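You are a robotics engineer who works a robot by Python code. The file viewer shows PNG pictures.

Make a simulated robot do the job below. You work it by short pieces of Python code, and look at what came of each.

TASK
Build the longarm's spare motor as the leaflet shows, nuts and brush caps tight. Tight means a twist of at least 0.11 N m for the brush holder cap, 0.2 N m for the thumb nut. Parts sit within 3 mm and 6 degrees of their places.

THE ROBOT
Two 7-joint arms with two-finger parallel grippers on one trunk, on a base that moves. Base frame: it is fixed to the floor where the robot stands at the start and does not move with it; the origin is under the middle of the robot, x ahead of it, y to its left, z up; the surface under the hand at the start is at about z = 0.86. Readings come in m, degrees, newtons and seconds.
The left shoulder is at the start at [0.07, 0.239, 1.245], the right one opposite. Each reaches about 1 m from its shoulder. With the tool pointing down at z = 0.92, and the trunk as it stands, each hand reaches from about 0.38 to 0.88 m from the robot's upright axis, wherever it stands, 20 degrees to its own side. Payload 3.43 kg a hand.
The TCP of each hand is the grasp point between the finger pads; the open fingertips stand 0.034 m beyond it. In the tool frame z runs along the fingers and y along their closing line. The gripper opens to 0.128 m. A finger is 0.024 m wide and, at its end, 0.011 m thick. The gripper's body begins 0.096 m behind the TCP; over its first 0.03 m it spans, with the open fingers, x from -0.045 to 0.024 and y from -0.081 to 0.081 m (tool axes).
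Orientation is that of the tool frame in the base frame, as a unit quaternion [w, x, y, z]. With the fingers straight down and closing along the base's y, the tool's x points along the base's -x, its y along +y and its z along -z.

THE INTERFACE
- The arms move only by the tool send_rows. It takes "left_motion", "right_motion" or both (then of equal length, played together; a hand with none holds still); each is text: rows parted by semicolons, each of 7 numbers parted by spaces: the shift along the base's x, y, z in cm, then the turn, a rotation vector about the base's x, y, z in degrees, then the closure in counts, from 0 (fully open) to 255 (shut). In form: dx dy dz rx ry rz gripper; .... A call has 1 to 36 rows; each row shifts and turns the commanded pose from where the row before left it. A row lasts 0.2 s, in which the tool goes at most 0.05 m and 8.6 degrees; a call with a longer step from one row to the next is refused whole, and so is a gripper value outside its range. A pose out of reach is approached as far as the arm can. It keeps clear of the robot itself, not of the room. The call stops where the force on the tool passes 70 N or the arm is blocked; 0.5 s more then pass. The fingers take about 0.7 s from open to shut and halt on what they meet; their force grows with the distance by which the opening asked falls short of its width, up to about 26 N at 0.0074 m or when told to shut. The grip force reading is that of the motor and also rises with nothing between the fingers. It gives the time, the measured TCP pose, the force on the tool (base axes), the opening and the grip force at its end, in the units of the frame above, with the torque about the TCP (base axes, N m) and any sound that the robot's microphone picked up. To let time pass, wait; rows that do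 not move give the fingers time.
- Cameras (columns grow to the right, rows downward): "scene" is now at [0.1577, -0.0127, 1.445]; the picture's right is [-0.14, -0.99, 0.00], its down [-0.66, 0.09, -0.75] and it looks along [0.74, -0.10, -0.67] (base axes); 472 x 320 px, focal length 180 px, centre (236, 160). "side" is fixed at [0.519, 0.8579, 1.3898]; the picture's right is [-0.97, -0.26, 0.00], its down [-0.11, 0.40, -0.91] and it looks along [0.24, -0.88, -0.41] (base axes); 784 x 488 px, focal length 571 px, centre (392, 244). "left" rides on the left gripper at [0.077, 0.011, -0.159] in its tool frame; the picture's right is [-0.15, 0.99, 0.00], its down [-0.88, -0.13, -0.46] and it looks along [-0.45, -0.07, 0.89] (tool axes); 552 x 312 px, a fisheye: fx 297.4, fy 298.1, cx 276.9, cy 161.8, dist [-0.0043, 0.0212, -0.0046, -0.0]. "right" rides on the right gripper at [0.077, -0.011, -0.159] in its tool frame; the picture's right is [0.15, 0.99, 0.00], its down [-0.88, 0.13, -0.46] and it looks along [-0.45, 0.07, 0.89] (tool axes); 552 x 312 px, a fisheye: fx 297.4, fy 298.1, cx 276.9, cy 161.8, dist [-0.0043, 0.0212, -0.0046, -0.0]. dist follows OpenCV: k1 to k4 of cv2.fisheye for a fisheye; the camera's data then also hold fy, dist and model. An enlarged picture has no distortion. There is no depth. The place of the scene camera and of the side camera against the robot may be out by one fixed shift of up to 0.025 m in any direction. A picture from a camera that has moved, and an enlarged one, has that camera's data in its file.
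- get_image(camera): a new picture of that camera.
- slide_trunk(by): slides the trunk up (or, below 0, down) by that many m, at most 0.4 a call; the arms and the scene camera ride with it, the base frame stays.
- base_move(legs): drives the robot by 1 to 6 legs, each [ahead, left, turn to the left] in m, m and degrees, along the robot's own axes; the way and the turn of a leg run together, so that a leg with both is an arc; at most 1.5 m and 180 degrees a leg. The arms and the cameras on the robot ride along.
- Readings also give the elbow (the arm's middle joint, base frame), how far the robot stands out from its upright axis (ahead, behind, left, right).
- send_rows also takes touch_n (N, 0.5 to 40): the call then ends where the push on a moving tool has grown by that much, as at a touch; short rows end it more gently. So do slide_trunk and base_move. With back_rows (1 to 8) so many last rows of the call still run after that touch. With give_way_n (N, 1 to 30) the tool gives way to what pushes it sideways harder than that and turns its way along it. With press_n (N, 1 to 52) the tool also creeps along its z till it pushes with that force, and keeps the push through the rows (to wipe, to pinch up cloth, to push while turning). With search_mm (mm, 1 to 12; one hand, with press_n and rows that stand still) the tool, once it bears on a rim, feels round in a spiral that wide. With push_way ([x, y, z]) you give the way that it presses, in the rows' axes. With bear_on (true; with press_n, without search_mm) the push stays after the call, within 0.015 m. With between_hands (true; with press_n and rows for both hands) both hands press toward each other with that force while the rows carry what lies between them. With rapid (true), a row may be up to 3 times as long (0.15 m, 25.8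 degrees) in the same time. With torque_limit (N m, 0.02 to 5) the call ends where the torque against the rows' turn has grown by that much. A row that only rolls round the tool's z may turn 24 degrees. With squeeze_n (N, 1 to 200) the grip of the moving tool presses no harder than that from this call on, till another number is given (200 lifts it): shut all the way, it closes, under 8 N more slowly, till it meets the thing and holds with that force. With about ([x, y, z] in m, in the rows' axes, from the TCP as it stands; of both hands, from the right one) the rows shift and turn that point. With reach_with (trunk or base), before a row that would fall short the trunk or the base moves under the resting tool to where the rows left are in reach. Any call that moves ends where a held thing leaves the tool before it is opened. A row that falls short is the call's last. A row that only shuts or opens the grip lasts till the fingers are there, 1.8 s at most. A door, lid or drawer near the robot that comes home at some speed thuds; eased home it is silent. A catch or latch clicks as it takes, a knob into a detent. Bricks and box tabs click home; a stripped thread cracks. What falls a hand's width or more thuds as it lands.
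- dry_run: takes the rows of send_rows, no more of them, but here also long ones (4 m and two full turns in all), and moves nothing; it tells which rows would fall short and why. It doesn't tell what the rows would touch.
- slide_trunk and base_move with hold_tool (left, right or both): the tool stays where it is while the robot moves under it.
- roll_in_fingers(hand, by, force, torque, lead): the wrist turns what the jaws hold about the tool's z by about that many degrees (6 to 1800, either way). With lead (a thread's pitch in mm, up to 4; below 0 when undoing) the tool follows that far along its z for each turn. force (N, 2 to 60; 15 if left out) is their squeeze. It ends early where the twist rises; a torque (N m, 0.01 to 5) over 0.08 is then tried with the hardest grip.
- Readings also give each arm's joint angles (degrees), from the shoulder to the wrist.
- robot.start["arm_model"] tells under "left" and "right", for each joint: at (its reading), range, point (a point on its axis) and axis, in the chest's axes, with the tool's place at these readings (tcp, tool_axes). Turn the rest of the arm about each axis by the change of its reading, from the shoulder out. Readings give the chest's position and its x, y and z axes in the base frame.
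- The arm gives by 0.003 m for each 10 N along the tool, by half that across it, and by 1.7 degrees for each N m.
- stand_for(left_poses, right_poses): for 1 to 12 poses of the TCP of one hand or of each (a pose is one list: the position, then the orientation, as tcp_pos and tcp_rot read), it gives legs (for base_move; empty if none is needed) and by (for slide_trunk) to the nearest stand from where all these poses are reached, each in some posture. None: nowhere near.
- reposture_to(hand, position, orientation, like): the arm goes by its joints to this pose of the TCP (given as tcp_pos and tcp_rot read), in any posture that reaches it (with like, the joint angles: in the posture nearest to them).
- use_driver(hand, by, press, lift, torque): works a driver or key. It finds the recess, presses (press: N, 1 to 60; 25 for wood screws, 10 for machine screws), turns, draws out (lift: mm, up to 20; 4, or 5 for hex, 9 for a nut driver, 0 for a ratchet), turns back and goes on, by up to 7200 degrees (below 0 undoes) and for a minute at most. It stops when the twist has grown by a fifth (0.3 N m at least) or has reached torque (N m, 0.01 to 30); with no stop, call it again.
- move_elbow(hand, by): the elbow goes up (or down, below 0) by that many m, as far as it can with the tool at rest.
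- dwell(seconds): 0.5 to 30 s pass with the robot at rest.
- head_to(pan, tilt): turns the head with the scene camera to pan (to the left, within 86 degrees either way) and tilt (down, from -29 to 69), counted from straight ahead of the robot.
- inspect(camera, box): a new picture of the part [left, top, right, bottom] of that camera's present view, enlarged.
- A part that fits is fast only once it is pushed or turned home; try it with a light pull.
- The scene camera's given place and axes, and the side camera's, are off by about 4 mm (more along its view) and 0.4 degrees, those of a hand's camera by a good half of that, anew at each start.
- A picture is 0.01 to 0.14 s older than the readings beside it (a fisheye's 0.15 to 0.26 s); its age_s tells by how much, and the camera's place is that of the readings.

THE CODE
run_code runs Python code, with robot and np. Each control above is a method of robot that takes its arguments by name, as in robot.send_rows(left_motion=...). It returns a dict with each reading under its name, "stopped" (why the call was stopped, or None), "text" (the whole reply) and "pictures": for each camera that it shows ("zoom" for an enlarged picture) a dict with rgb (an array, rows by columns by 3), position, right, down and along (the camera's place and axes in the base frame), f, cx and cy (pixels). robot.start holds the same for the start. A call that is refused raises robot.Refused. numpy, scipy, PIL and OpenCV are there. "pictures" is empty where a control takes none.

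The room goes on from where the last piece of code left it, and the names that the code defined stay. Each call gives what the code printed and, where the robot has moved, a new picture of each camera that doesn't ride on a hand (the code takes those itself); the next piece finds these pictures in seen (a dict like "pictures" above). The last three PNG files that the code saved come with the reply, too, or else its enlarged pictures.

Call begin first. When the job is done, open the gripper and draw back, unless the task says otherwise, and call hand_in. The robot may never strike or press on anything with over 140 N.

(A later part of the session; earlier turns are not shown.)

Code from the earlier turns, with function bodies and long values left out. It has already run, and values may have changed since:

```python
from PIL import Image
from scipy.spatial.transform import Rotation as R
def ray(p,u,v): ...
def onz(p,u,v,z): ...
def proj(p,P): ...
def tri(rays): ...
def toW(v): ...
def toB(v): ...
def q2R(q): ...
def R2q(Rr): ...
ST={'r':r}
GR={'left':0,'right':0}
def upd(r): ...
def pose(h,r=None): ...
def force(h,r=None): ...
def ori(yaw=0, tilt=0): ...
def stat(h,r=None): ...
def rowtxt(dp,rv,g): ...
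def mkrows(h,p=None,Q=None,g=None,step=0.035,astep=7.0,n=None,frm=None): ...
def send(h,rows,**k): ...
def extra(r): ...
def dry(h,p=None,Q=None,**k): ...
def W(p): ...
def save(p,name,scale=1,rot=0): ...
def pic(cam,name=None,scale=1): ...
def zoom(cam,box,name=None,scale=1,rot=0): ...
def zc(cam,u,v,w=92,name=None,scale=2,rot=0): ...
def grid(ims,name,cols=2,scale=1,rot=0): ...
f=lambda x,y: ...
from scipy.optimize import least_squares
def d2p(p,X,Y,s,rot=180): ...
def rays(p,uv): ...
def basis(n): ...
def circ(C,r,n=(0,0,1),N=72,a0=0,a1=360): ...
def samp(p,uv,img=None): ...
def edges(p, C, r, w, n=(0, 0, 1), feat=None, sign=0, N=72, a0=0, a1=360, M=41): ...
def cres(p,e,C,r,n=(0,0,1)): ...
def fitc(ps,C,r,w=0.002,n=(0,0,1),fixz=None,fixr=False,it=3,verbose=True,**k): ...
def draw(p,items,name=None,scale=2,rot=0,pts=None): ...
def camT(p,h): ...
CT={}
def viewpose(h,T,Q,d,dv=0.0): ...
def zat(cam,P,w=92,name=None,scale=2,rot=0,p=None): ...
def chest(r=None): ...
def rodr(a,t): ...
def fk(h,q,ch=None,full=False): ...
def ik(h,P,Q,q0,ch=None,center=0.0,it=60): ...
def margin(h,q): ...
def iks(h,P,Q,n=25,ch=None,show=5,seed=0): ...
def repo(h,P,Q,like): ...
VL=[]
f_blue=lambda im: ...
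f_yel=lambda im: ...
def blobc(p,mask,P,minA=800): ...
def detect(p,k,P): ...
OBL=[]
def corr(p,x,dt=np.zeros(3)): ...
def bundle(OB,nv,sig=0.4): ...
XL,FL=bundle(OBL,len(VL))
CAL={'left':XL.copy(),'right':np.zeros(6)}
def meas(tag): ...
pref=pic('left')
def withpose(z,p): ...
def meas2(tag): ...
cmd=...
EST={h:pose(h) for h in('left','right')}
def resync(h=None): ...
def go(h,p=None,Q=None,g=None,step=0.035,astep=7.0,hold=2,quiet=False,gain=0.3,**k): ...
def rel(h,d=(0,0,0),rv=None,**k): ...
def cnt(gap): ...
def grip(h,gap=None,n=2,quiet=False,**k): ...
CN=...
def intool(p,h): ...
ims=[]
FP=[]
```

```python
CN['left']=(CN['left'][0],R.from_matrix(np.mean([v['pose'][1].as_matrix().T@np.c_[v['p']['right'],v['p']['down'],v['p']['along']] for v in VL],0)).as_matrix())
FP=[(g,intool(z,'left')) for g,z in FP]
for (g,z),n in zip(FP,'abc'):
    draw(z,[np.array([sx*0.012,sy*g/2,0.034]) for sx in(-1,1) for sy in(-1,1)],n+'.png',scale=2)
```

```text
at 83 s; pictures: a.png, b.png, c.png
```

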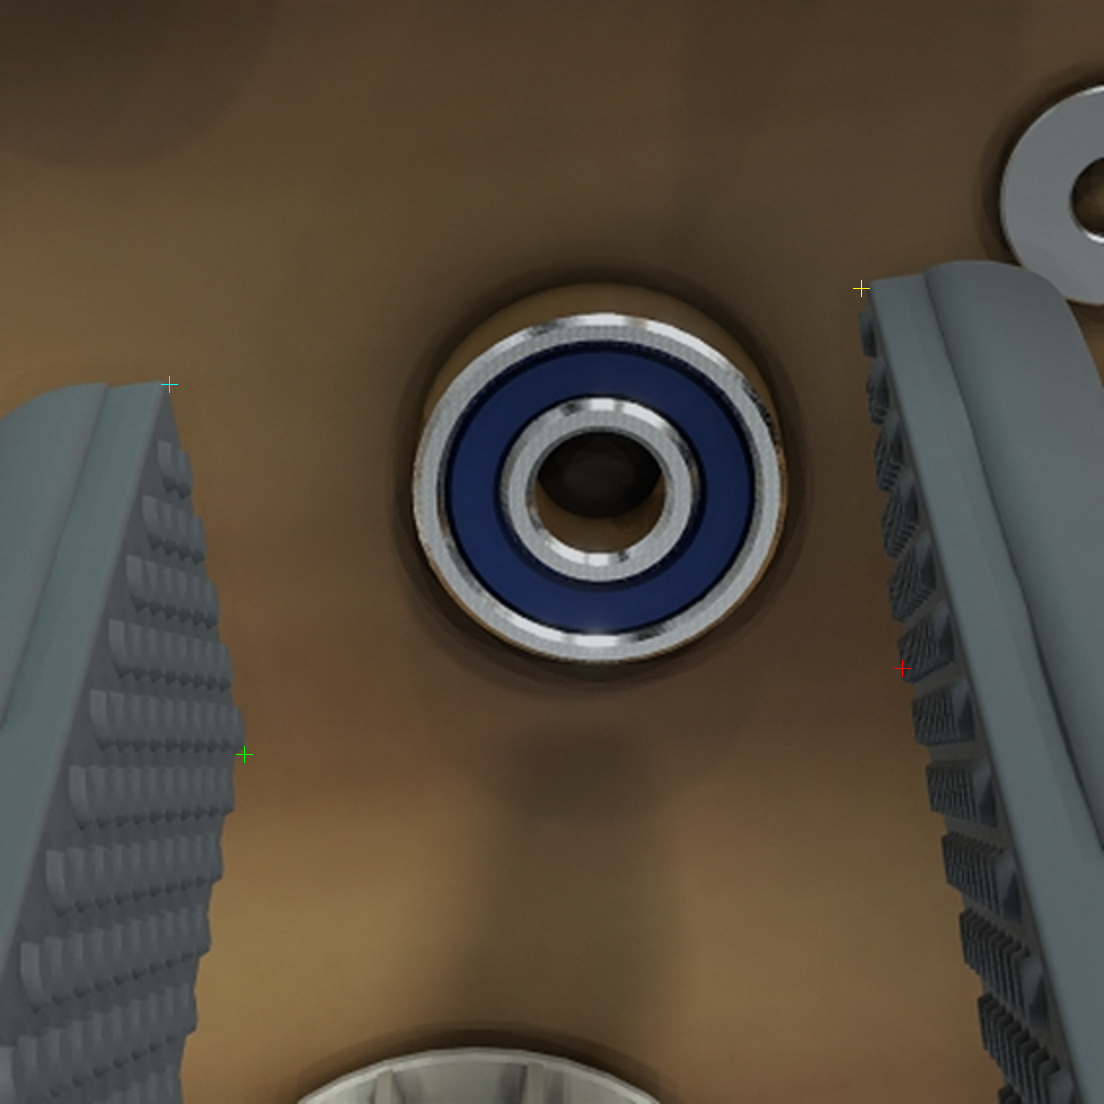

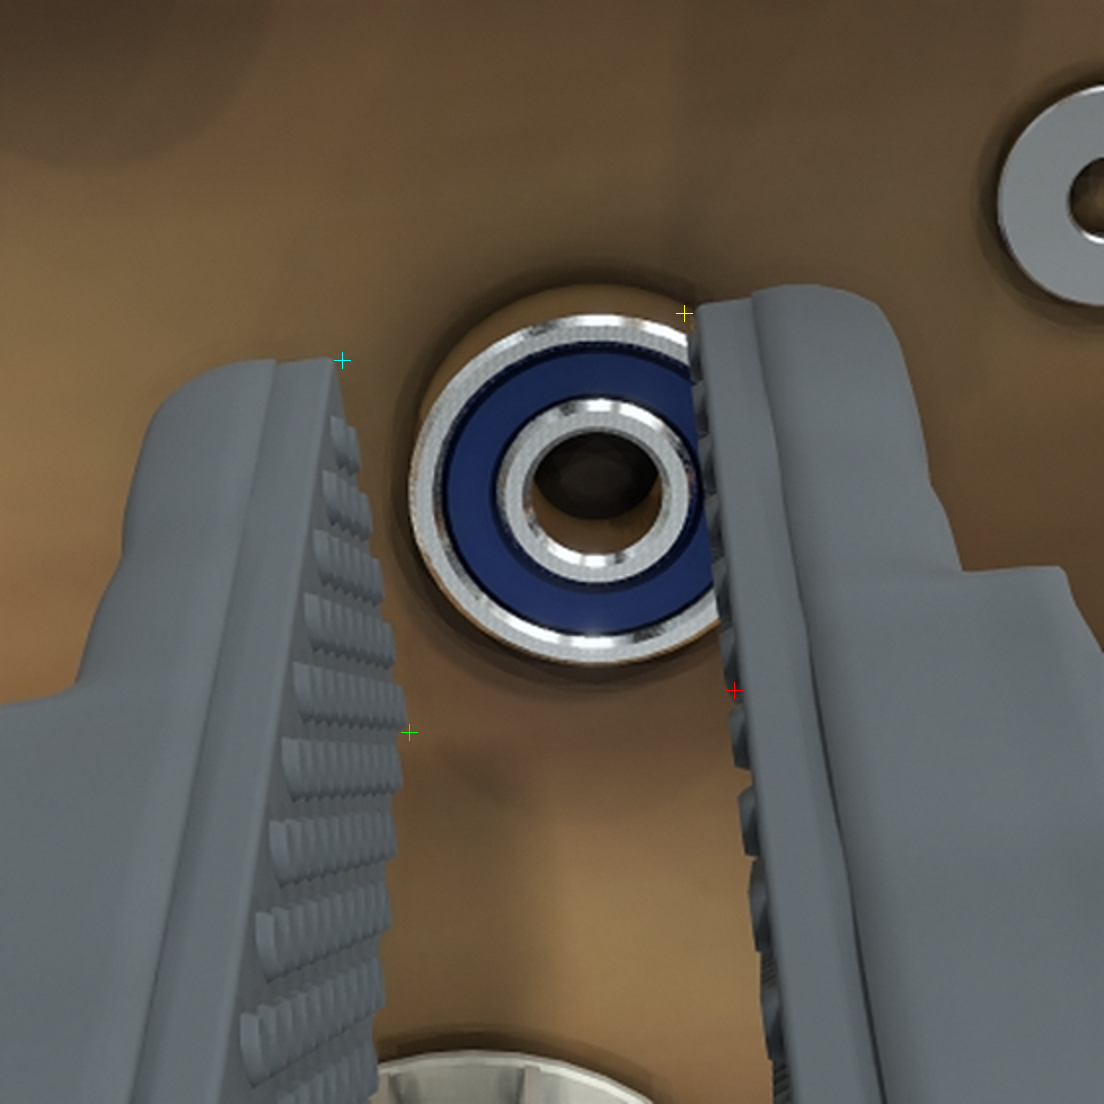

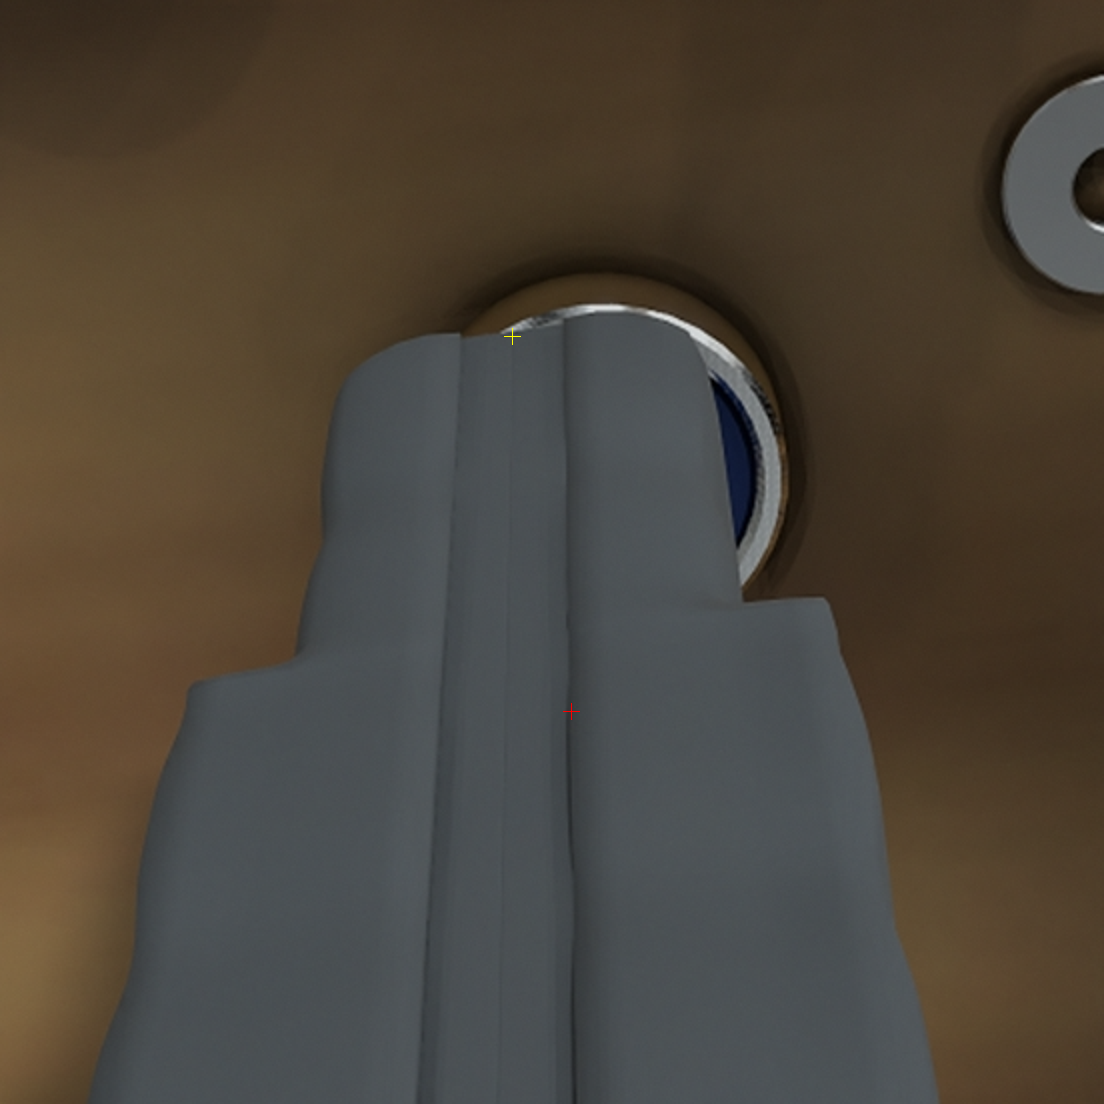

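```python
def pic(cam,name=None,scale=1):
    p=W(robot.get_image(camera=cam)['pictures'][cam])
    if cam in CAL: p=corr(p,CAL[cam])
    if name: save(p,name,scale)
    return p
def zoom(cam,box,name=None,scale=1,rot=0):
    p=W(robot.inspect(camera=cam,box=[int(round(b)) for b in box])['pictures']['zoom'])
    if cam in CAL: p=corr(p,CAL[cam])
    if name: save(p,name,scale,rot)
    return p
def intool(p,h):
    q=dict(p);q['position']=CN[h][0].copy();q['right'],q['down'],q['along']=CN[h][1].T;return corr(q,CAL[h])
go('left',[0.68,0.372,1.0],ori(0),quiet=True)
go('left',[0.66,0.60,1.0],ori(0),quiet=True)
go('left',[0.66,0.60,0.915],ori(0))
z1=zat('left',[0.707,0.606,0.871],92,'a.png',2)
rows=[rowtxt([0,0,-0.001],[0,0,0],255)]*16
r=send('left',rows,touch_n=3);extra(r);stat('left');resync('left')
r=upd(robot.dwell(seconds=0.6));stat('left')
```

```text
>> left joints allow a turn about the tool's z of: [210.0, -140.0]
left p=[0.6594 0.601  0.915 ] z=[ 0.004  0.001 -1.   ] y=[-0.001  1.     0.001] F=[ 0.6  0.1 -0.5] T=[ 0.01 -0.01 -0.03] gap=0.0 gf=20.0 stop=None
     err [-0.6  1.  -0. ] [ 0.04 -0.23  0.08]
  >> left joints allow a turn about the tool's z of: [210.0, -140.0] | stopped in row 12 (left hand): the force on the tool changed by as much as was asked; the commanded pose now lies on the row's line, as far along as the tool got
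left p=[0.6592 0.6001 0.9063] z=[ 0.002  0.    -1.   ] y=[-0.001  1.     0.   ] F=[-0.6 -0.2  0.5] T=[-0.03  0.04 -0.01] gap=0.0 gf=20.5 stop=stopped in row 12 (left hand): the force on the tool changed by as much as was asked; the commanded pose now lies on the row's line, as far along as the tool got
left p=[0.6592 0.6002 0.9063] z=[ 0.004  0.001 -1.   ] y=[-0.001  1.     0.001] F=[ 0.  -0.2  0. ] T=[ 0.02 -0.    0.  ] gap=0.0 gf=20.3 stop=None
at 91 s; pictures: scene, side, a.png
```

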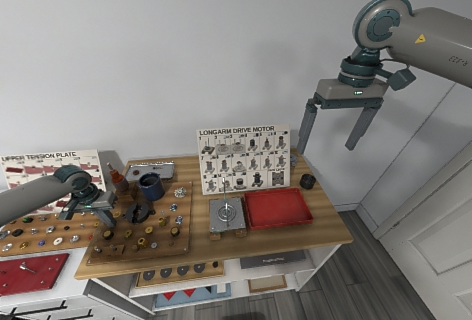

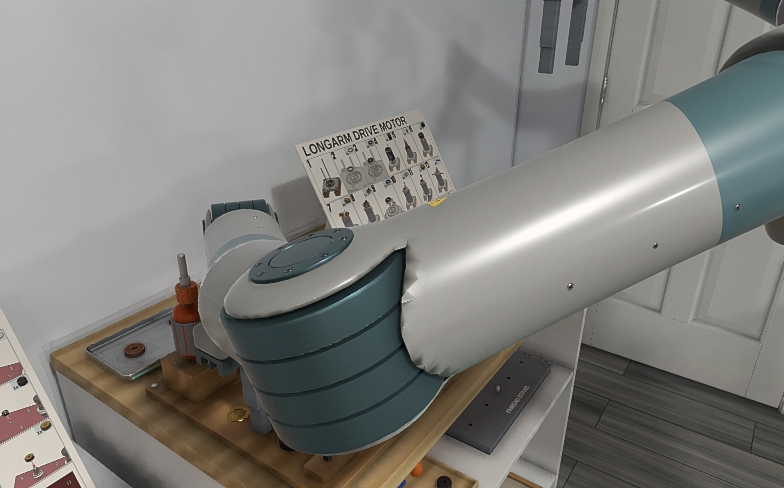

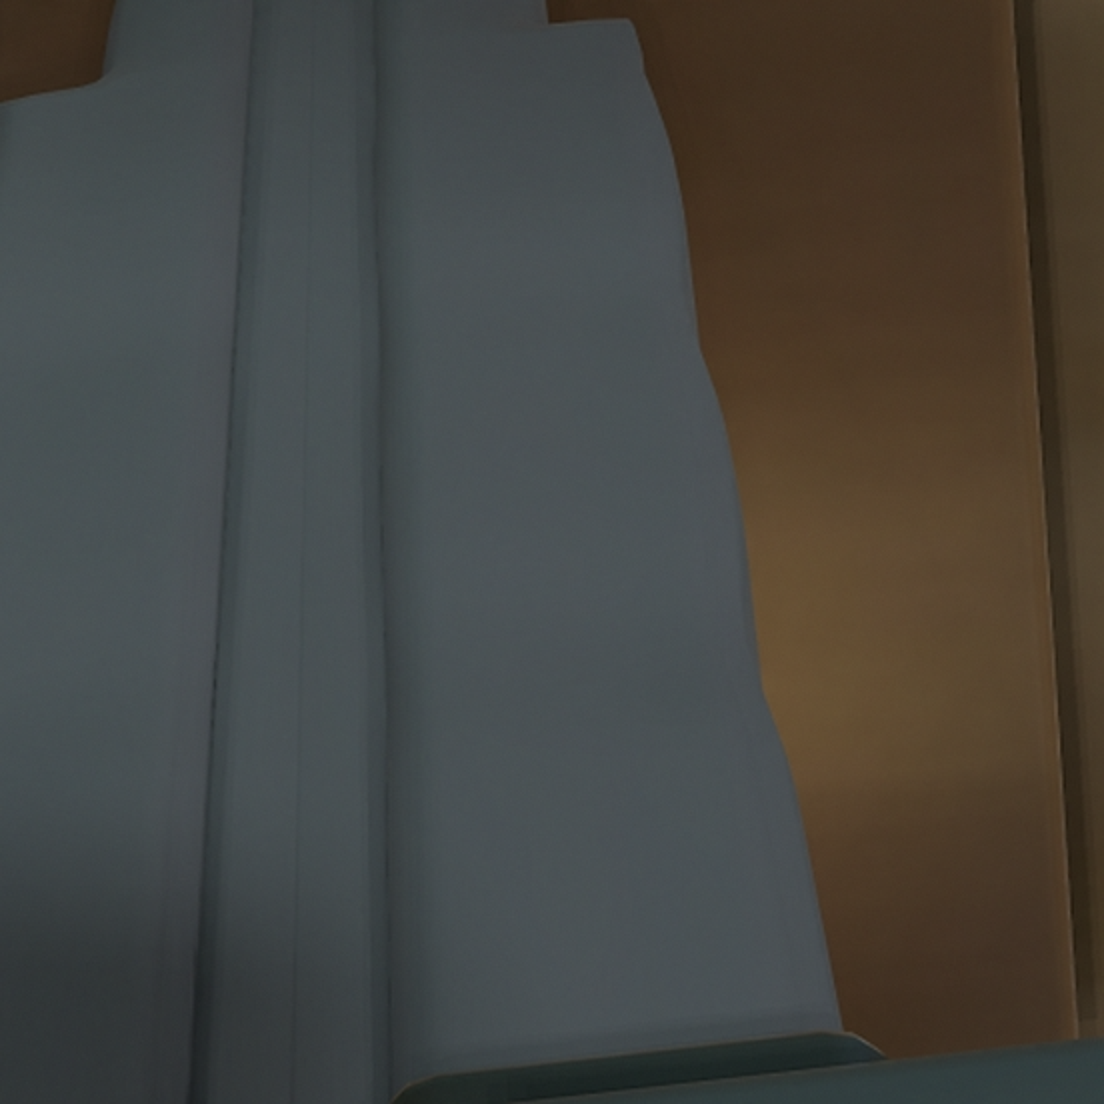

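```python
def steps(h,d,n,fmax=6,hold=3,show=True):
    # small steps with a mean force after each; stops when the push against the way exceeds fmax
    d=np.array(d,float);u=d/np.linalg.norm(d);out=[]
    for i in range(n):
        r=send(h,[rowtxt(d*1e-3,[0,0,0],GR[h])]+[rowtxt([0,0,0],[0,0,0],GR[h])]*hold)
        EST[h]=(EST[h][0]+d*1e-3,EST[h][1]);F=force(h);out.append((EST[h][0].copy(),pose(h)[0],F))
        if show: print(i,'cmd',(EST[h][0]*1e3).round(1),'meas',(pose(h)[0]*1e3).round(1),'F',F.round(1),'T',toW(r[h+'_torque']).round(2),r['stopped'] or '',' '.join(l for l in r['text'].split('\n') if 'sound' in l or 'heard' in l))
        if r['stopped']: resync(h);break
        if -F@u>fmax or np.linalg.norm(F)>max(2*fmax,fmax+6): break
    return out
steps('left',[0,0,-0.5],6,7)
print(ST['r']['left_joint angles'],toW(ST['r']['left_elbow']),chest()[0])
go('left',[0.66,0.60,0.96],ori(0),quiet=True)
go('left',[0.69,0.606,0.95],ori(0),g=cnt(0.045),hold=4)
z1=zat('left',[0.707,0.606,0.873],92,'a.png',2)
```

```text
0 cmd [659.2 600.1 905.8] meas [659.  600.3 906.3] F [ 0.1 -0.2 -0.1] T [ 0.   -0.01  0.01]  
1 cmd [659.2 600.1 905.3] meas [659.1 600.2 906.3] F [0.3 1.6 2.7] T [0.04 0.06 0.01]  
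2 cmd [659.2 600.1 904.8] meas [659.1 600.3 906.3] F [-0.1  0.5  2.6] T [-0.02  0.02 -0.01]  
3 cmd [659.2 600.1 904.3] meas [659.1 600.3 906.3] F [-0.6  0.1  4.6] T [-0.03  0.04  0.  ]  
4 cmd [659.2 600.1 903.8] meas [659.2 600.2 906.3] F [-1.9  0.3  5. ] T [ 0.04  0.05 -0.02]  
5 cmd [659.2 600.1 903.3] meas [659.2 600.2 906.3] F [-3.5  0.7  7. ] T [-0.02  0.09 -0.04]  
[59.8, 55.8, -76.5, 93.1, 72.6, -79.1, 36.8] [0.3752 0.7731 1.2155] [0.0741 0.1954 1.3439]
  >> left joints allow a turn about the tool's z of: [200.0, -140.0]
left p=[0.6912 0.6056 0.9511] z=[-0.004 -0.003 -1.   ] y=[ 0.001  1.    -0.003] F=[ 0.   0.1 -0.1] T=[0.01 0.05 0.  ] gap=0.0454 gf=0.1 stop=None
     err [ 1.2 -0.4  1.1] [-0.15  0.21 -0.04]
at 99 s; pictures: scene, side, a.png
```

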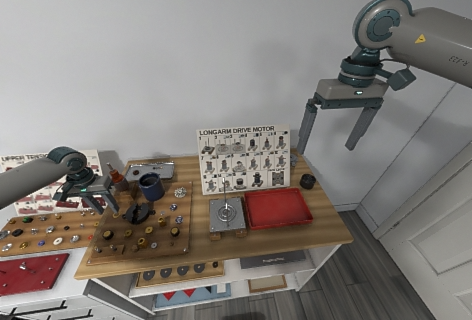

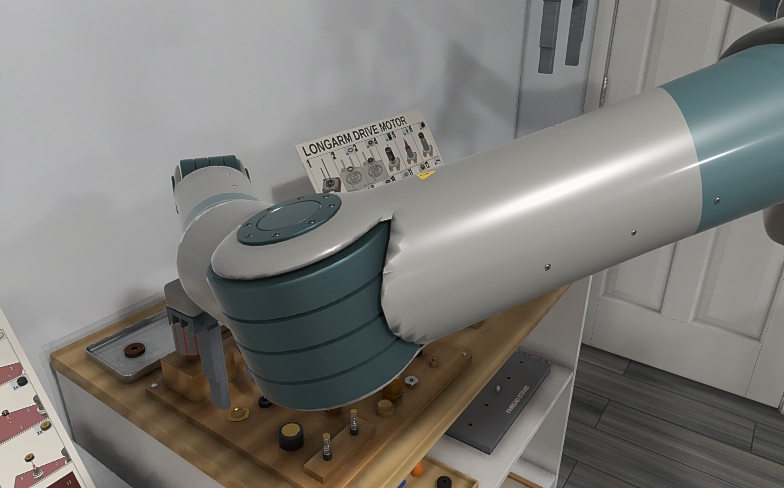

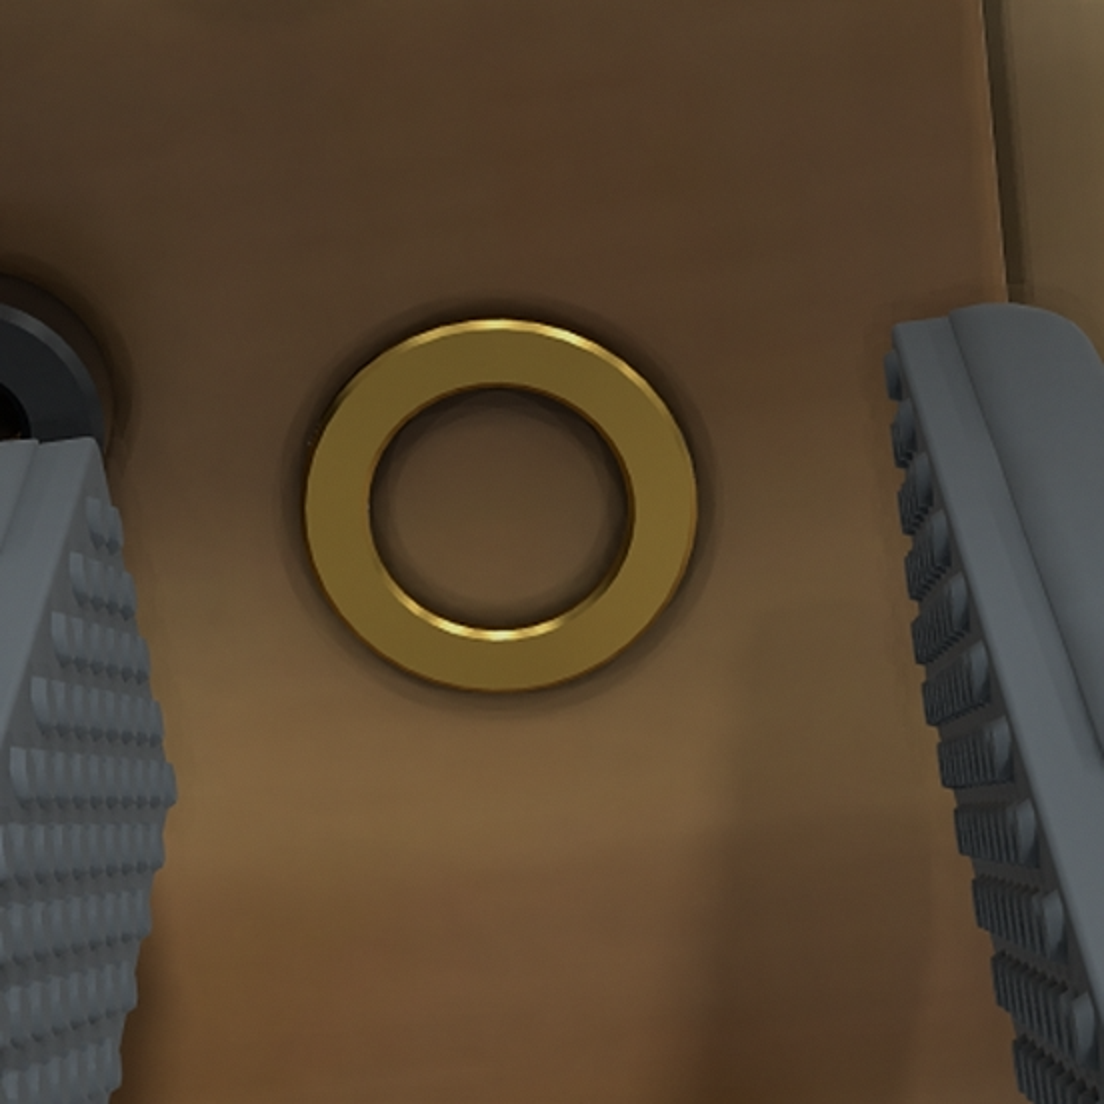

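```python
def bundle(OB,nv,sig=0.6,zprior={},cal0=np.zeros(6)):
    ks=sorted({o[1] for o in OB})
    C0={k:np.mean([o[4] for o in OB if o[1]==k],0) for k in ks};r0={k:np.mean([o[5] for o in OB if o[1]==k]) for k in ks}
    def fn(x):
        res=[]
        for i,k,p,e,_,_ in OB:
            j=ks.index(k);y=x[6+4*j:10+4*j]*1e-3
            w=x[6+4*len(ks)+6*i:][:6]
            rr=cres(corr(p,x[:6]+np.r_[0,0,0,w[3:]],w[:3]*1e-3),e[::2],C0[k]+y[:3],r0[k]+y[3])*1e3
            res.append(np.clip(rr,-3,3)/0.25)
        w=x[6+4*len(ks):].reshape(-1,6)
        res+=[w[:,:3].ravel()/sig,w[:,3:].ravel()/0.05,x[:3]/2.5,x[3:6]/0.25]
        for k,Pz in zprior.items():
            j=ks.index(k);c=C0[k]+x[6+4*j:9+4*j]*1e-3
            res.append(np.atleast_1d((c[2]-Pz) if np.isscalar(Pz) else c-Pz)/0.0003)
        return np.concatenate(res)
    s=least_squares(fn,np.zeros(6+4*len(ks)+6*nv))
    cov=np.linalg.inv(s.jac.T@s.jac)
    print('mount',s.x[:6],'sd',np.sqrt(np.diag(cov))[:6],'rms',s.fun.std())
    out={}
    for j,k in enumerate(ks):
        y=s.x[6+4*j:10+4*j]*1e-3;out[k]=(C0[k]+y[:3],r0[k]+y[3]);print(k,out[k][0].round(5),out[k][1]*2e3)
    return s.x[:6],out
XL,FL=bundle(OBL,len(VL),zprior={'w1':0.8735})
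CAL['left']=XL
for (g,z) in FP: print(g,proj(intool(z,'left'),np.array([[0.012,sy*g/2,0.034] for sy in(-1,1)]))*2)
go('left',[0.66,0.58,1.14],ori(0),g=0,quiet=True)
BV=[]
B0=np.array([0.632,0.171,0.905])
for P,Q in [([0.60,0.30,1.12],ori(-80,0)),([0.575,0.171,1.13],ori(0,0)),([0.64,0.171,1.13],ori(-10,-20))]:
    go('left',P,Q)
    p=pic('left');v={'p':p,'z':zat('left',B0,110,p=p),'w':zat('left',B0+[0,0,0.06],250,p=p)};BV.append(v)
for v,n in zip(BV,'abc'): draw(v['w'],[B0,[0.576,0.169,1.057],[0.686,0.171,1.057]],n+'.png',2)
```

```text
mount [ 0.024  -1.2395  1.5383  0.0563  0.0026 -0.1606] sd [0.6767 0.5449 2.3175 0.0744 0.1151 0.1723] rms 0.47632049393880943
b1 [0.7057 0.3722 0.8799] 24.653954837346895
b2 [0.6437 0.3422 0.8799] 24.67790358800449
w1 [0.6895 0.4152 0.8733] 17.873480276213556
0.0401 [[170.9273 372.0131]
 [858.2161 276.7588]]
0.0198 [[343.1494 348.1441]
 [682.4973 301.1124]]
0.0 [[512.2597 324.7064]
 [512.2597 324.7064]]
  >> left joints allow a turn about the tool's z of: [170.0, -170.0]
left p=[0.5993 0.2981 1.1178] z=[-0.004  0.005 -1.   ] y=[ 0.984  0.177 -0.003] F=[ 0.2 -0.4 -0.2] T=[ 0.01 -0.01  0.03] gap=0.1281 gf=0.0 stop=None
     err [-0.7 -1.9 -2.2] [0.27 0.24 0.18]
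  >> left joints allow a turn about the tool's z of: [260.0, -80.0]
left p=[0.5753 0.171  1.1299] z=[ 0.  0. -1.] y=[0.001 1.    0.   ] F=[ 0.1 -0.4  0. ] T=[-0.07  0.02 -0.03] gap=0.1281 gf=0.0 stop=None
     err [ 0.3 -0.  -0.1] [ 0.    0.   -0.04]
  >> left joints allow a turn about the tool's z of: [230.0, -140.0]
left p=[0.64   0.1717 1.1295] z=[-0.337  0.058 -0.94 ] y=[ 0.176  0.984 -0.002] F=[ 0.1  0.5 -0. ] T=[-0.02  0.02  0.01] gap=0.1281 gf=0.1 stop=None
     err [-0.   0.7 -0.5] [-0.13  0.02 -0.11]
at 108 s; pictures: scene, side, a.png, b.png, c.png
```

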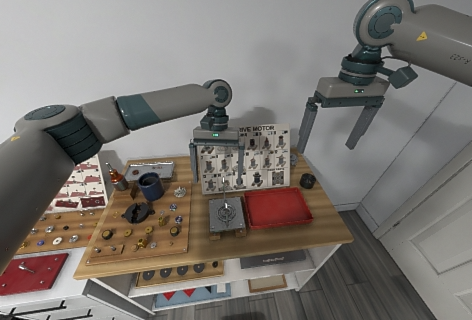

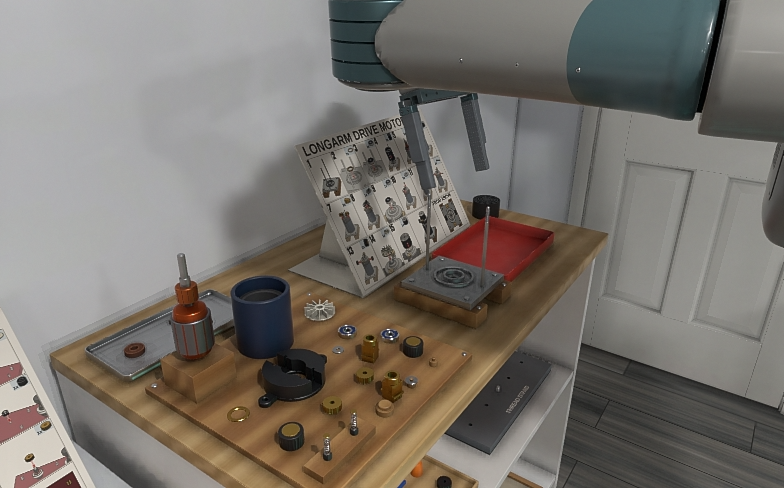

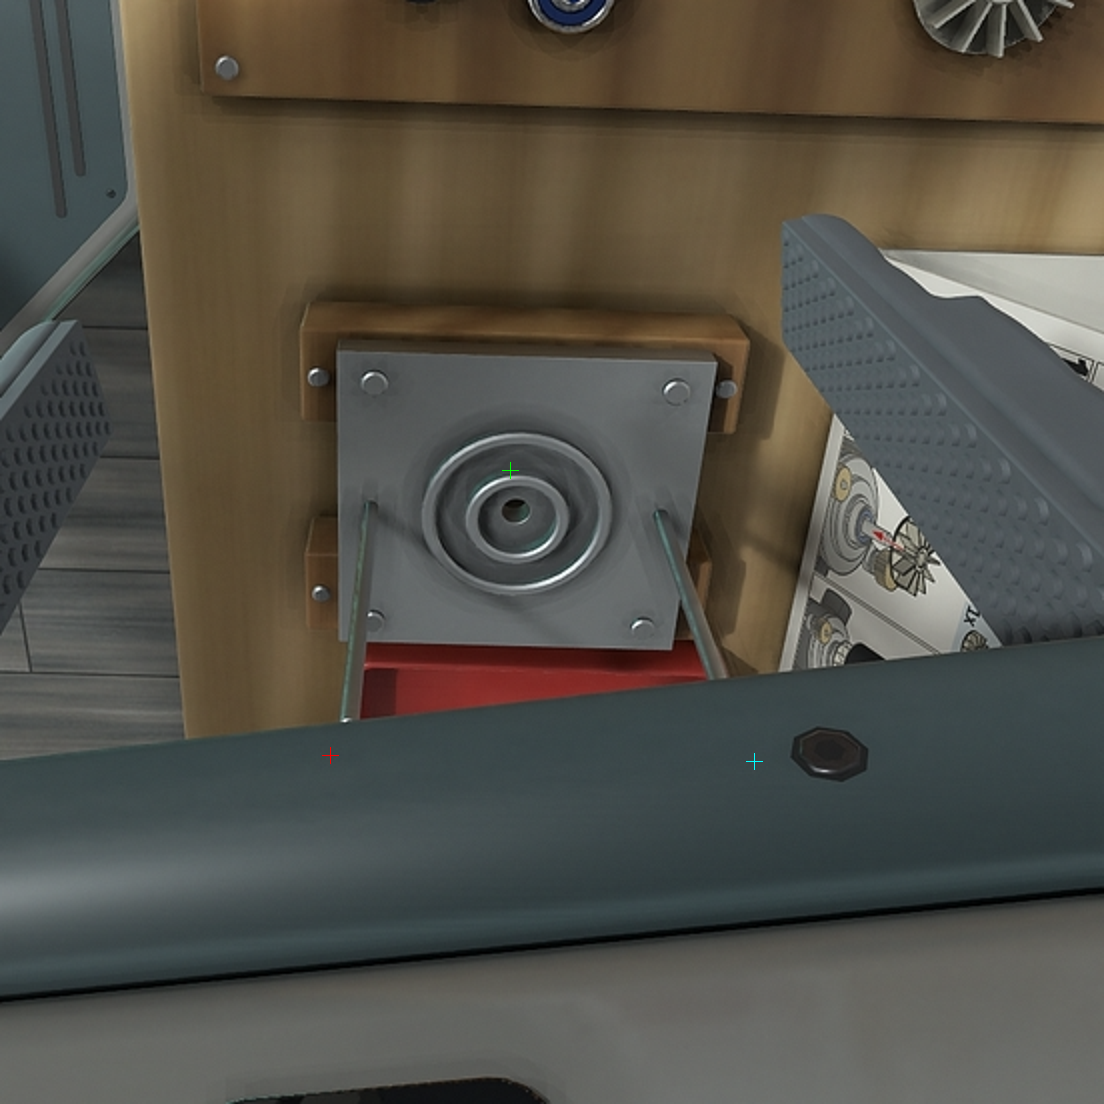

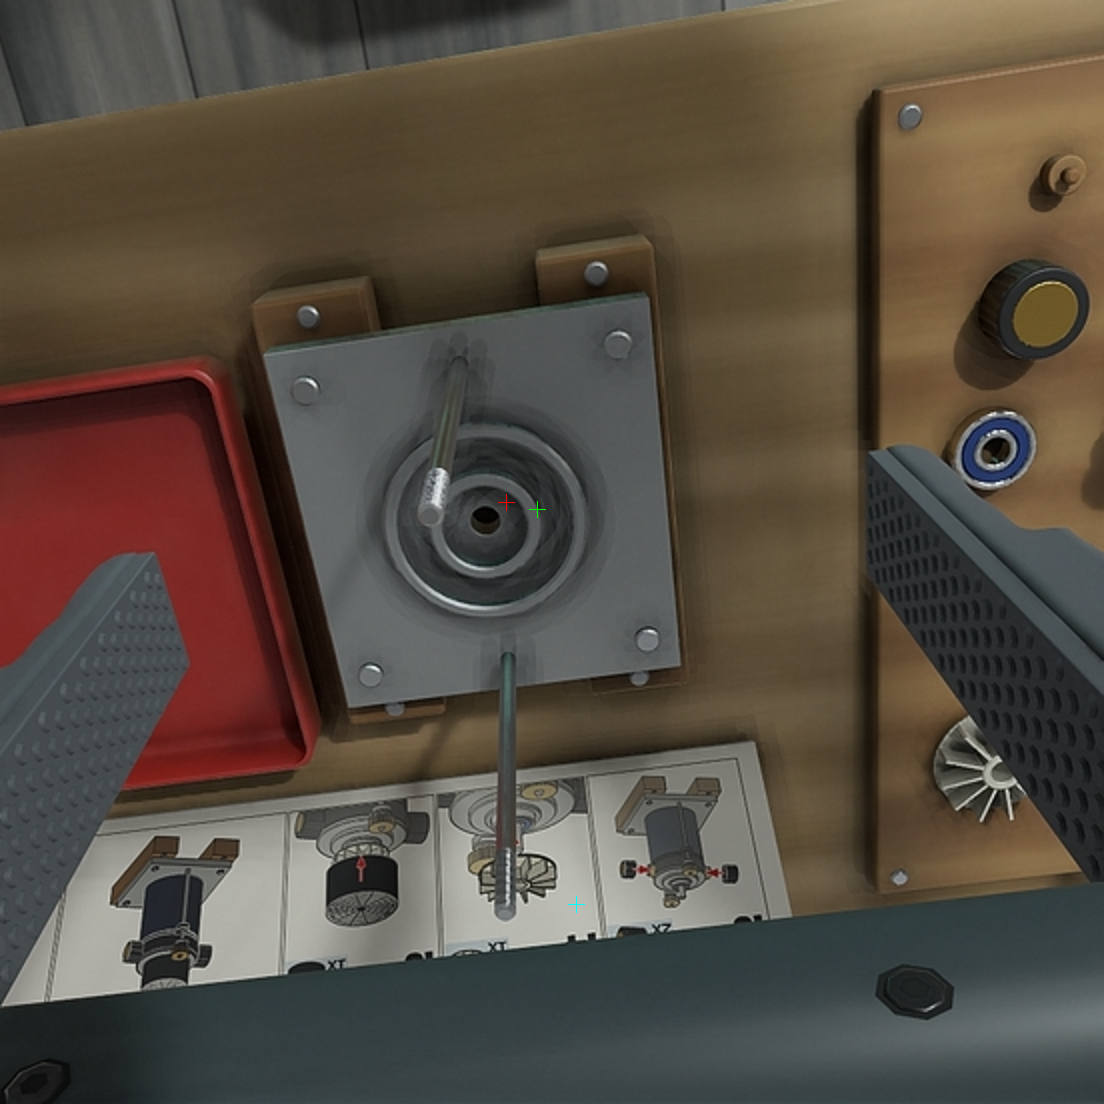

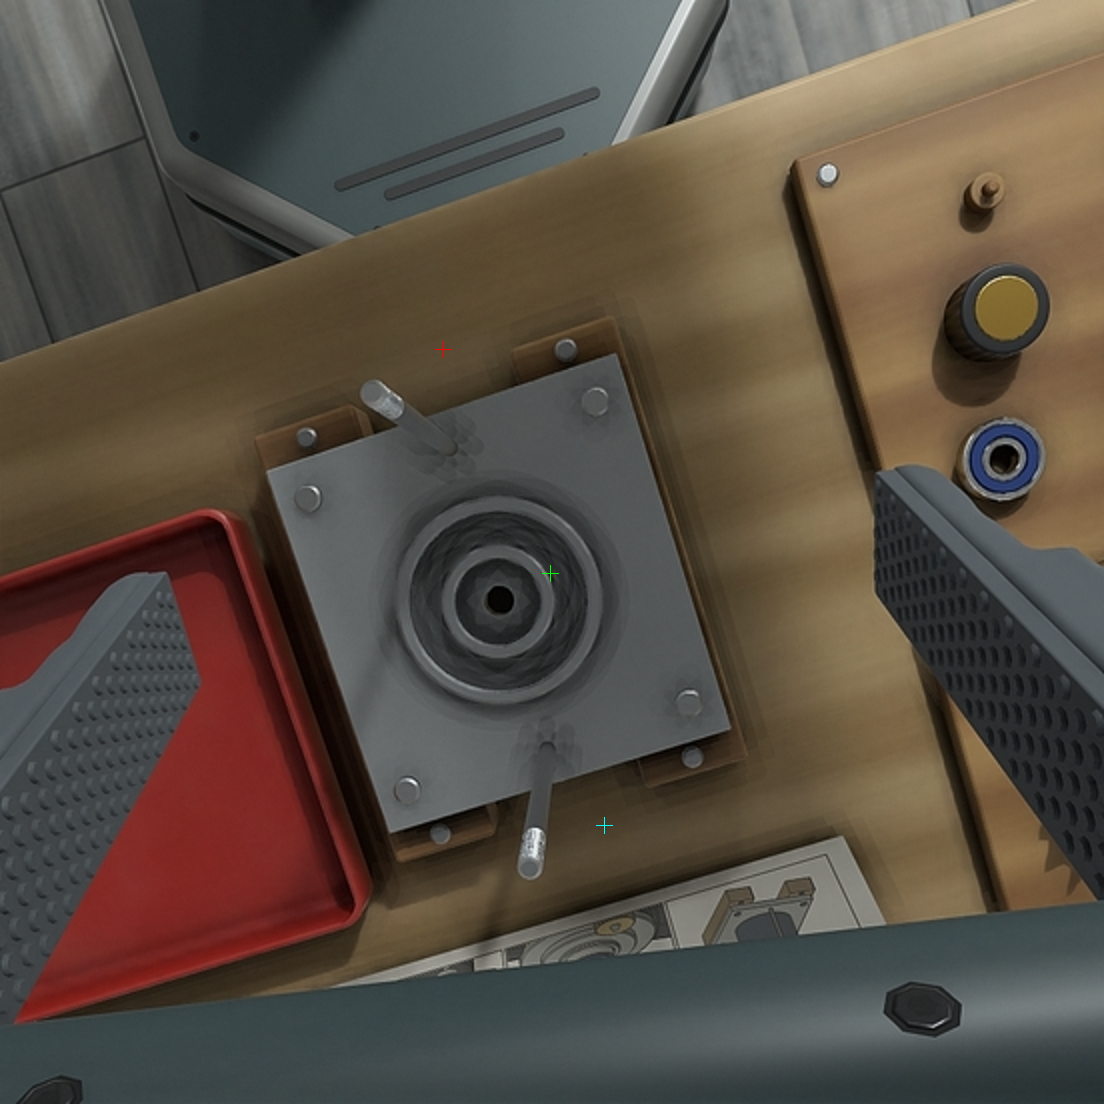

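```python
def tr(items,s=2,rot=0,name=''):
    P,e=tri([ray(p,*d2p(p,*uv,s,rot)) for p,uv in items]);print(name,(P*1e3).round(1),(np.array(e)*1e3).round(2));return P
w=[v['w'] for v in BV]
BF={}
for k,uvs in {'sNL':[(374,383),(618,345),(595,402)],'sFL':[(677,392),(647,639),(689,703)],'sNR':[(374,622),(305,391),(308,498)],'sFR':[(643,627),(370,675),(407,790)],
  'cNL':[(337,351),(649,297),(617,354)],'cFL':[(716,362),(681,666),(731,731)],'cNR':[(339,641),(265,352),(267,471)],'cFR':[(671,650),(348,709),(391,833)],
  'hole':[(515,511),(485,520),(500,599)],'boss':[(517,519),(484,525),(498,601)],'spig':[(517,514),(485,520),(500,600)],
  'rodNtop':[None,(430,515),(373,391)],'rodFtop':[None,(505,912),(529,869)],'rodNbase':[(370,505),(459,361),(451,447)],'rodFbase':[(659,514),(508,657),(547,747)]}.items():
    BF[k]=tr([(p,uv) for p,uv in zip(w,uvs) if uv],name=k)
for a,b in(('sNL','sFL'),('sNR','sFR'),('cNL','cFL'),('cNR','cFR'),('rodNbase','rodFbase'),('rodNtop','rodFtop')):
    d=BF[b]-BF[a];print(a,np.degrees(np.arctan2(d[1],d[0])),np.linalg.norm(d))
for v,n in zip(BV,'abc'): save(v['z'],n+'.png',2)
```

```text
sNL [579.5 204.6 901.8] [0.21 0.87 0.8 ]
sFL [691.4 204.8 901.1] [0.54 0.85 0.32]
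sNR [579.9  97.  902.6] [0.69 1.12 0.48]
sFR [691.8  96.8 900.5] [0.45 0.88 0.46]
cNL [565.8 216.6 900.5] [0.35 0.81 0.77]
cFL [705.3 216.6 899.5] [0.53 0.91 0.97]
cNR [565.6  85.9 901.1] [0.7  1.57 0.96]
cFR [705.1  85.6 900.8] [0.34 0.6  0.48]
hole [635.  151.1 901. ] [0.31 0.61 0.33]
boss [635.3 150.7 906. ] [0.53 0.89 0.38]
spig [635.2 151.  902.3] [0.91 1.24 0.38]
rodNtop [ 578.4  151.2 1051.3] [0.33 0.33]
rodFtop [ 693.1  150.9 1048.2] [0.47 0.47]
rodNbase [578.  150.9 899.1] [0.44 0.84 0.55]
rodFbase [691.8 151.  899.8] [0.33 0.74 0.44]
sNL 0.07388787818234255 0.11190358489351895
sNR -0.13192362450286682 0.11186030654926318
cNL 0.003986936498523329 0.13949814306910366
cNR -0.12180158174341055 0.13950169319592853
rodNbase 0.06329011615037888 0.11376936912885123
rodNtop -0.18653896734136258 0.11479498532480031
at 108 s; pictures: a.png, b.png, c.png
```

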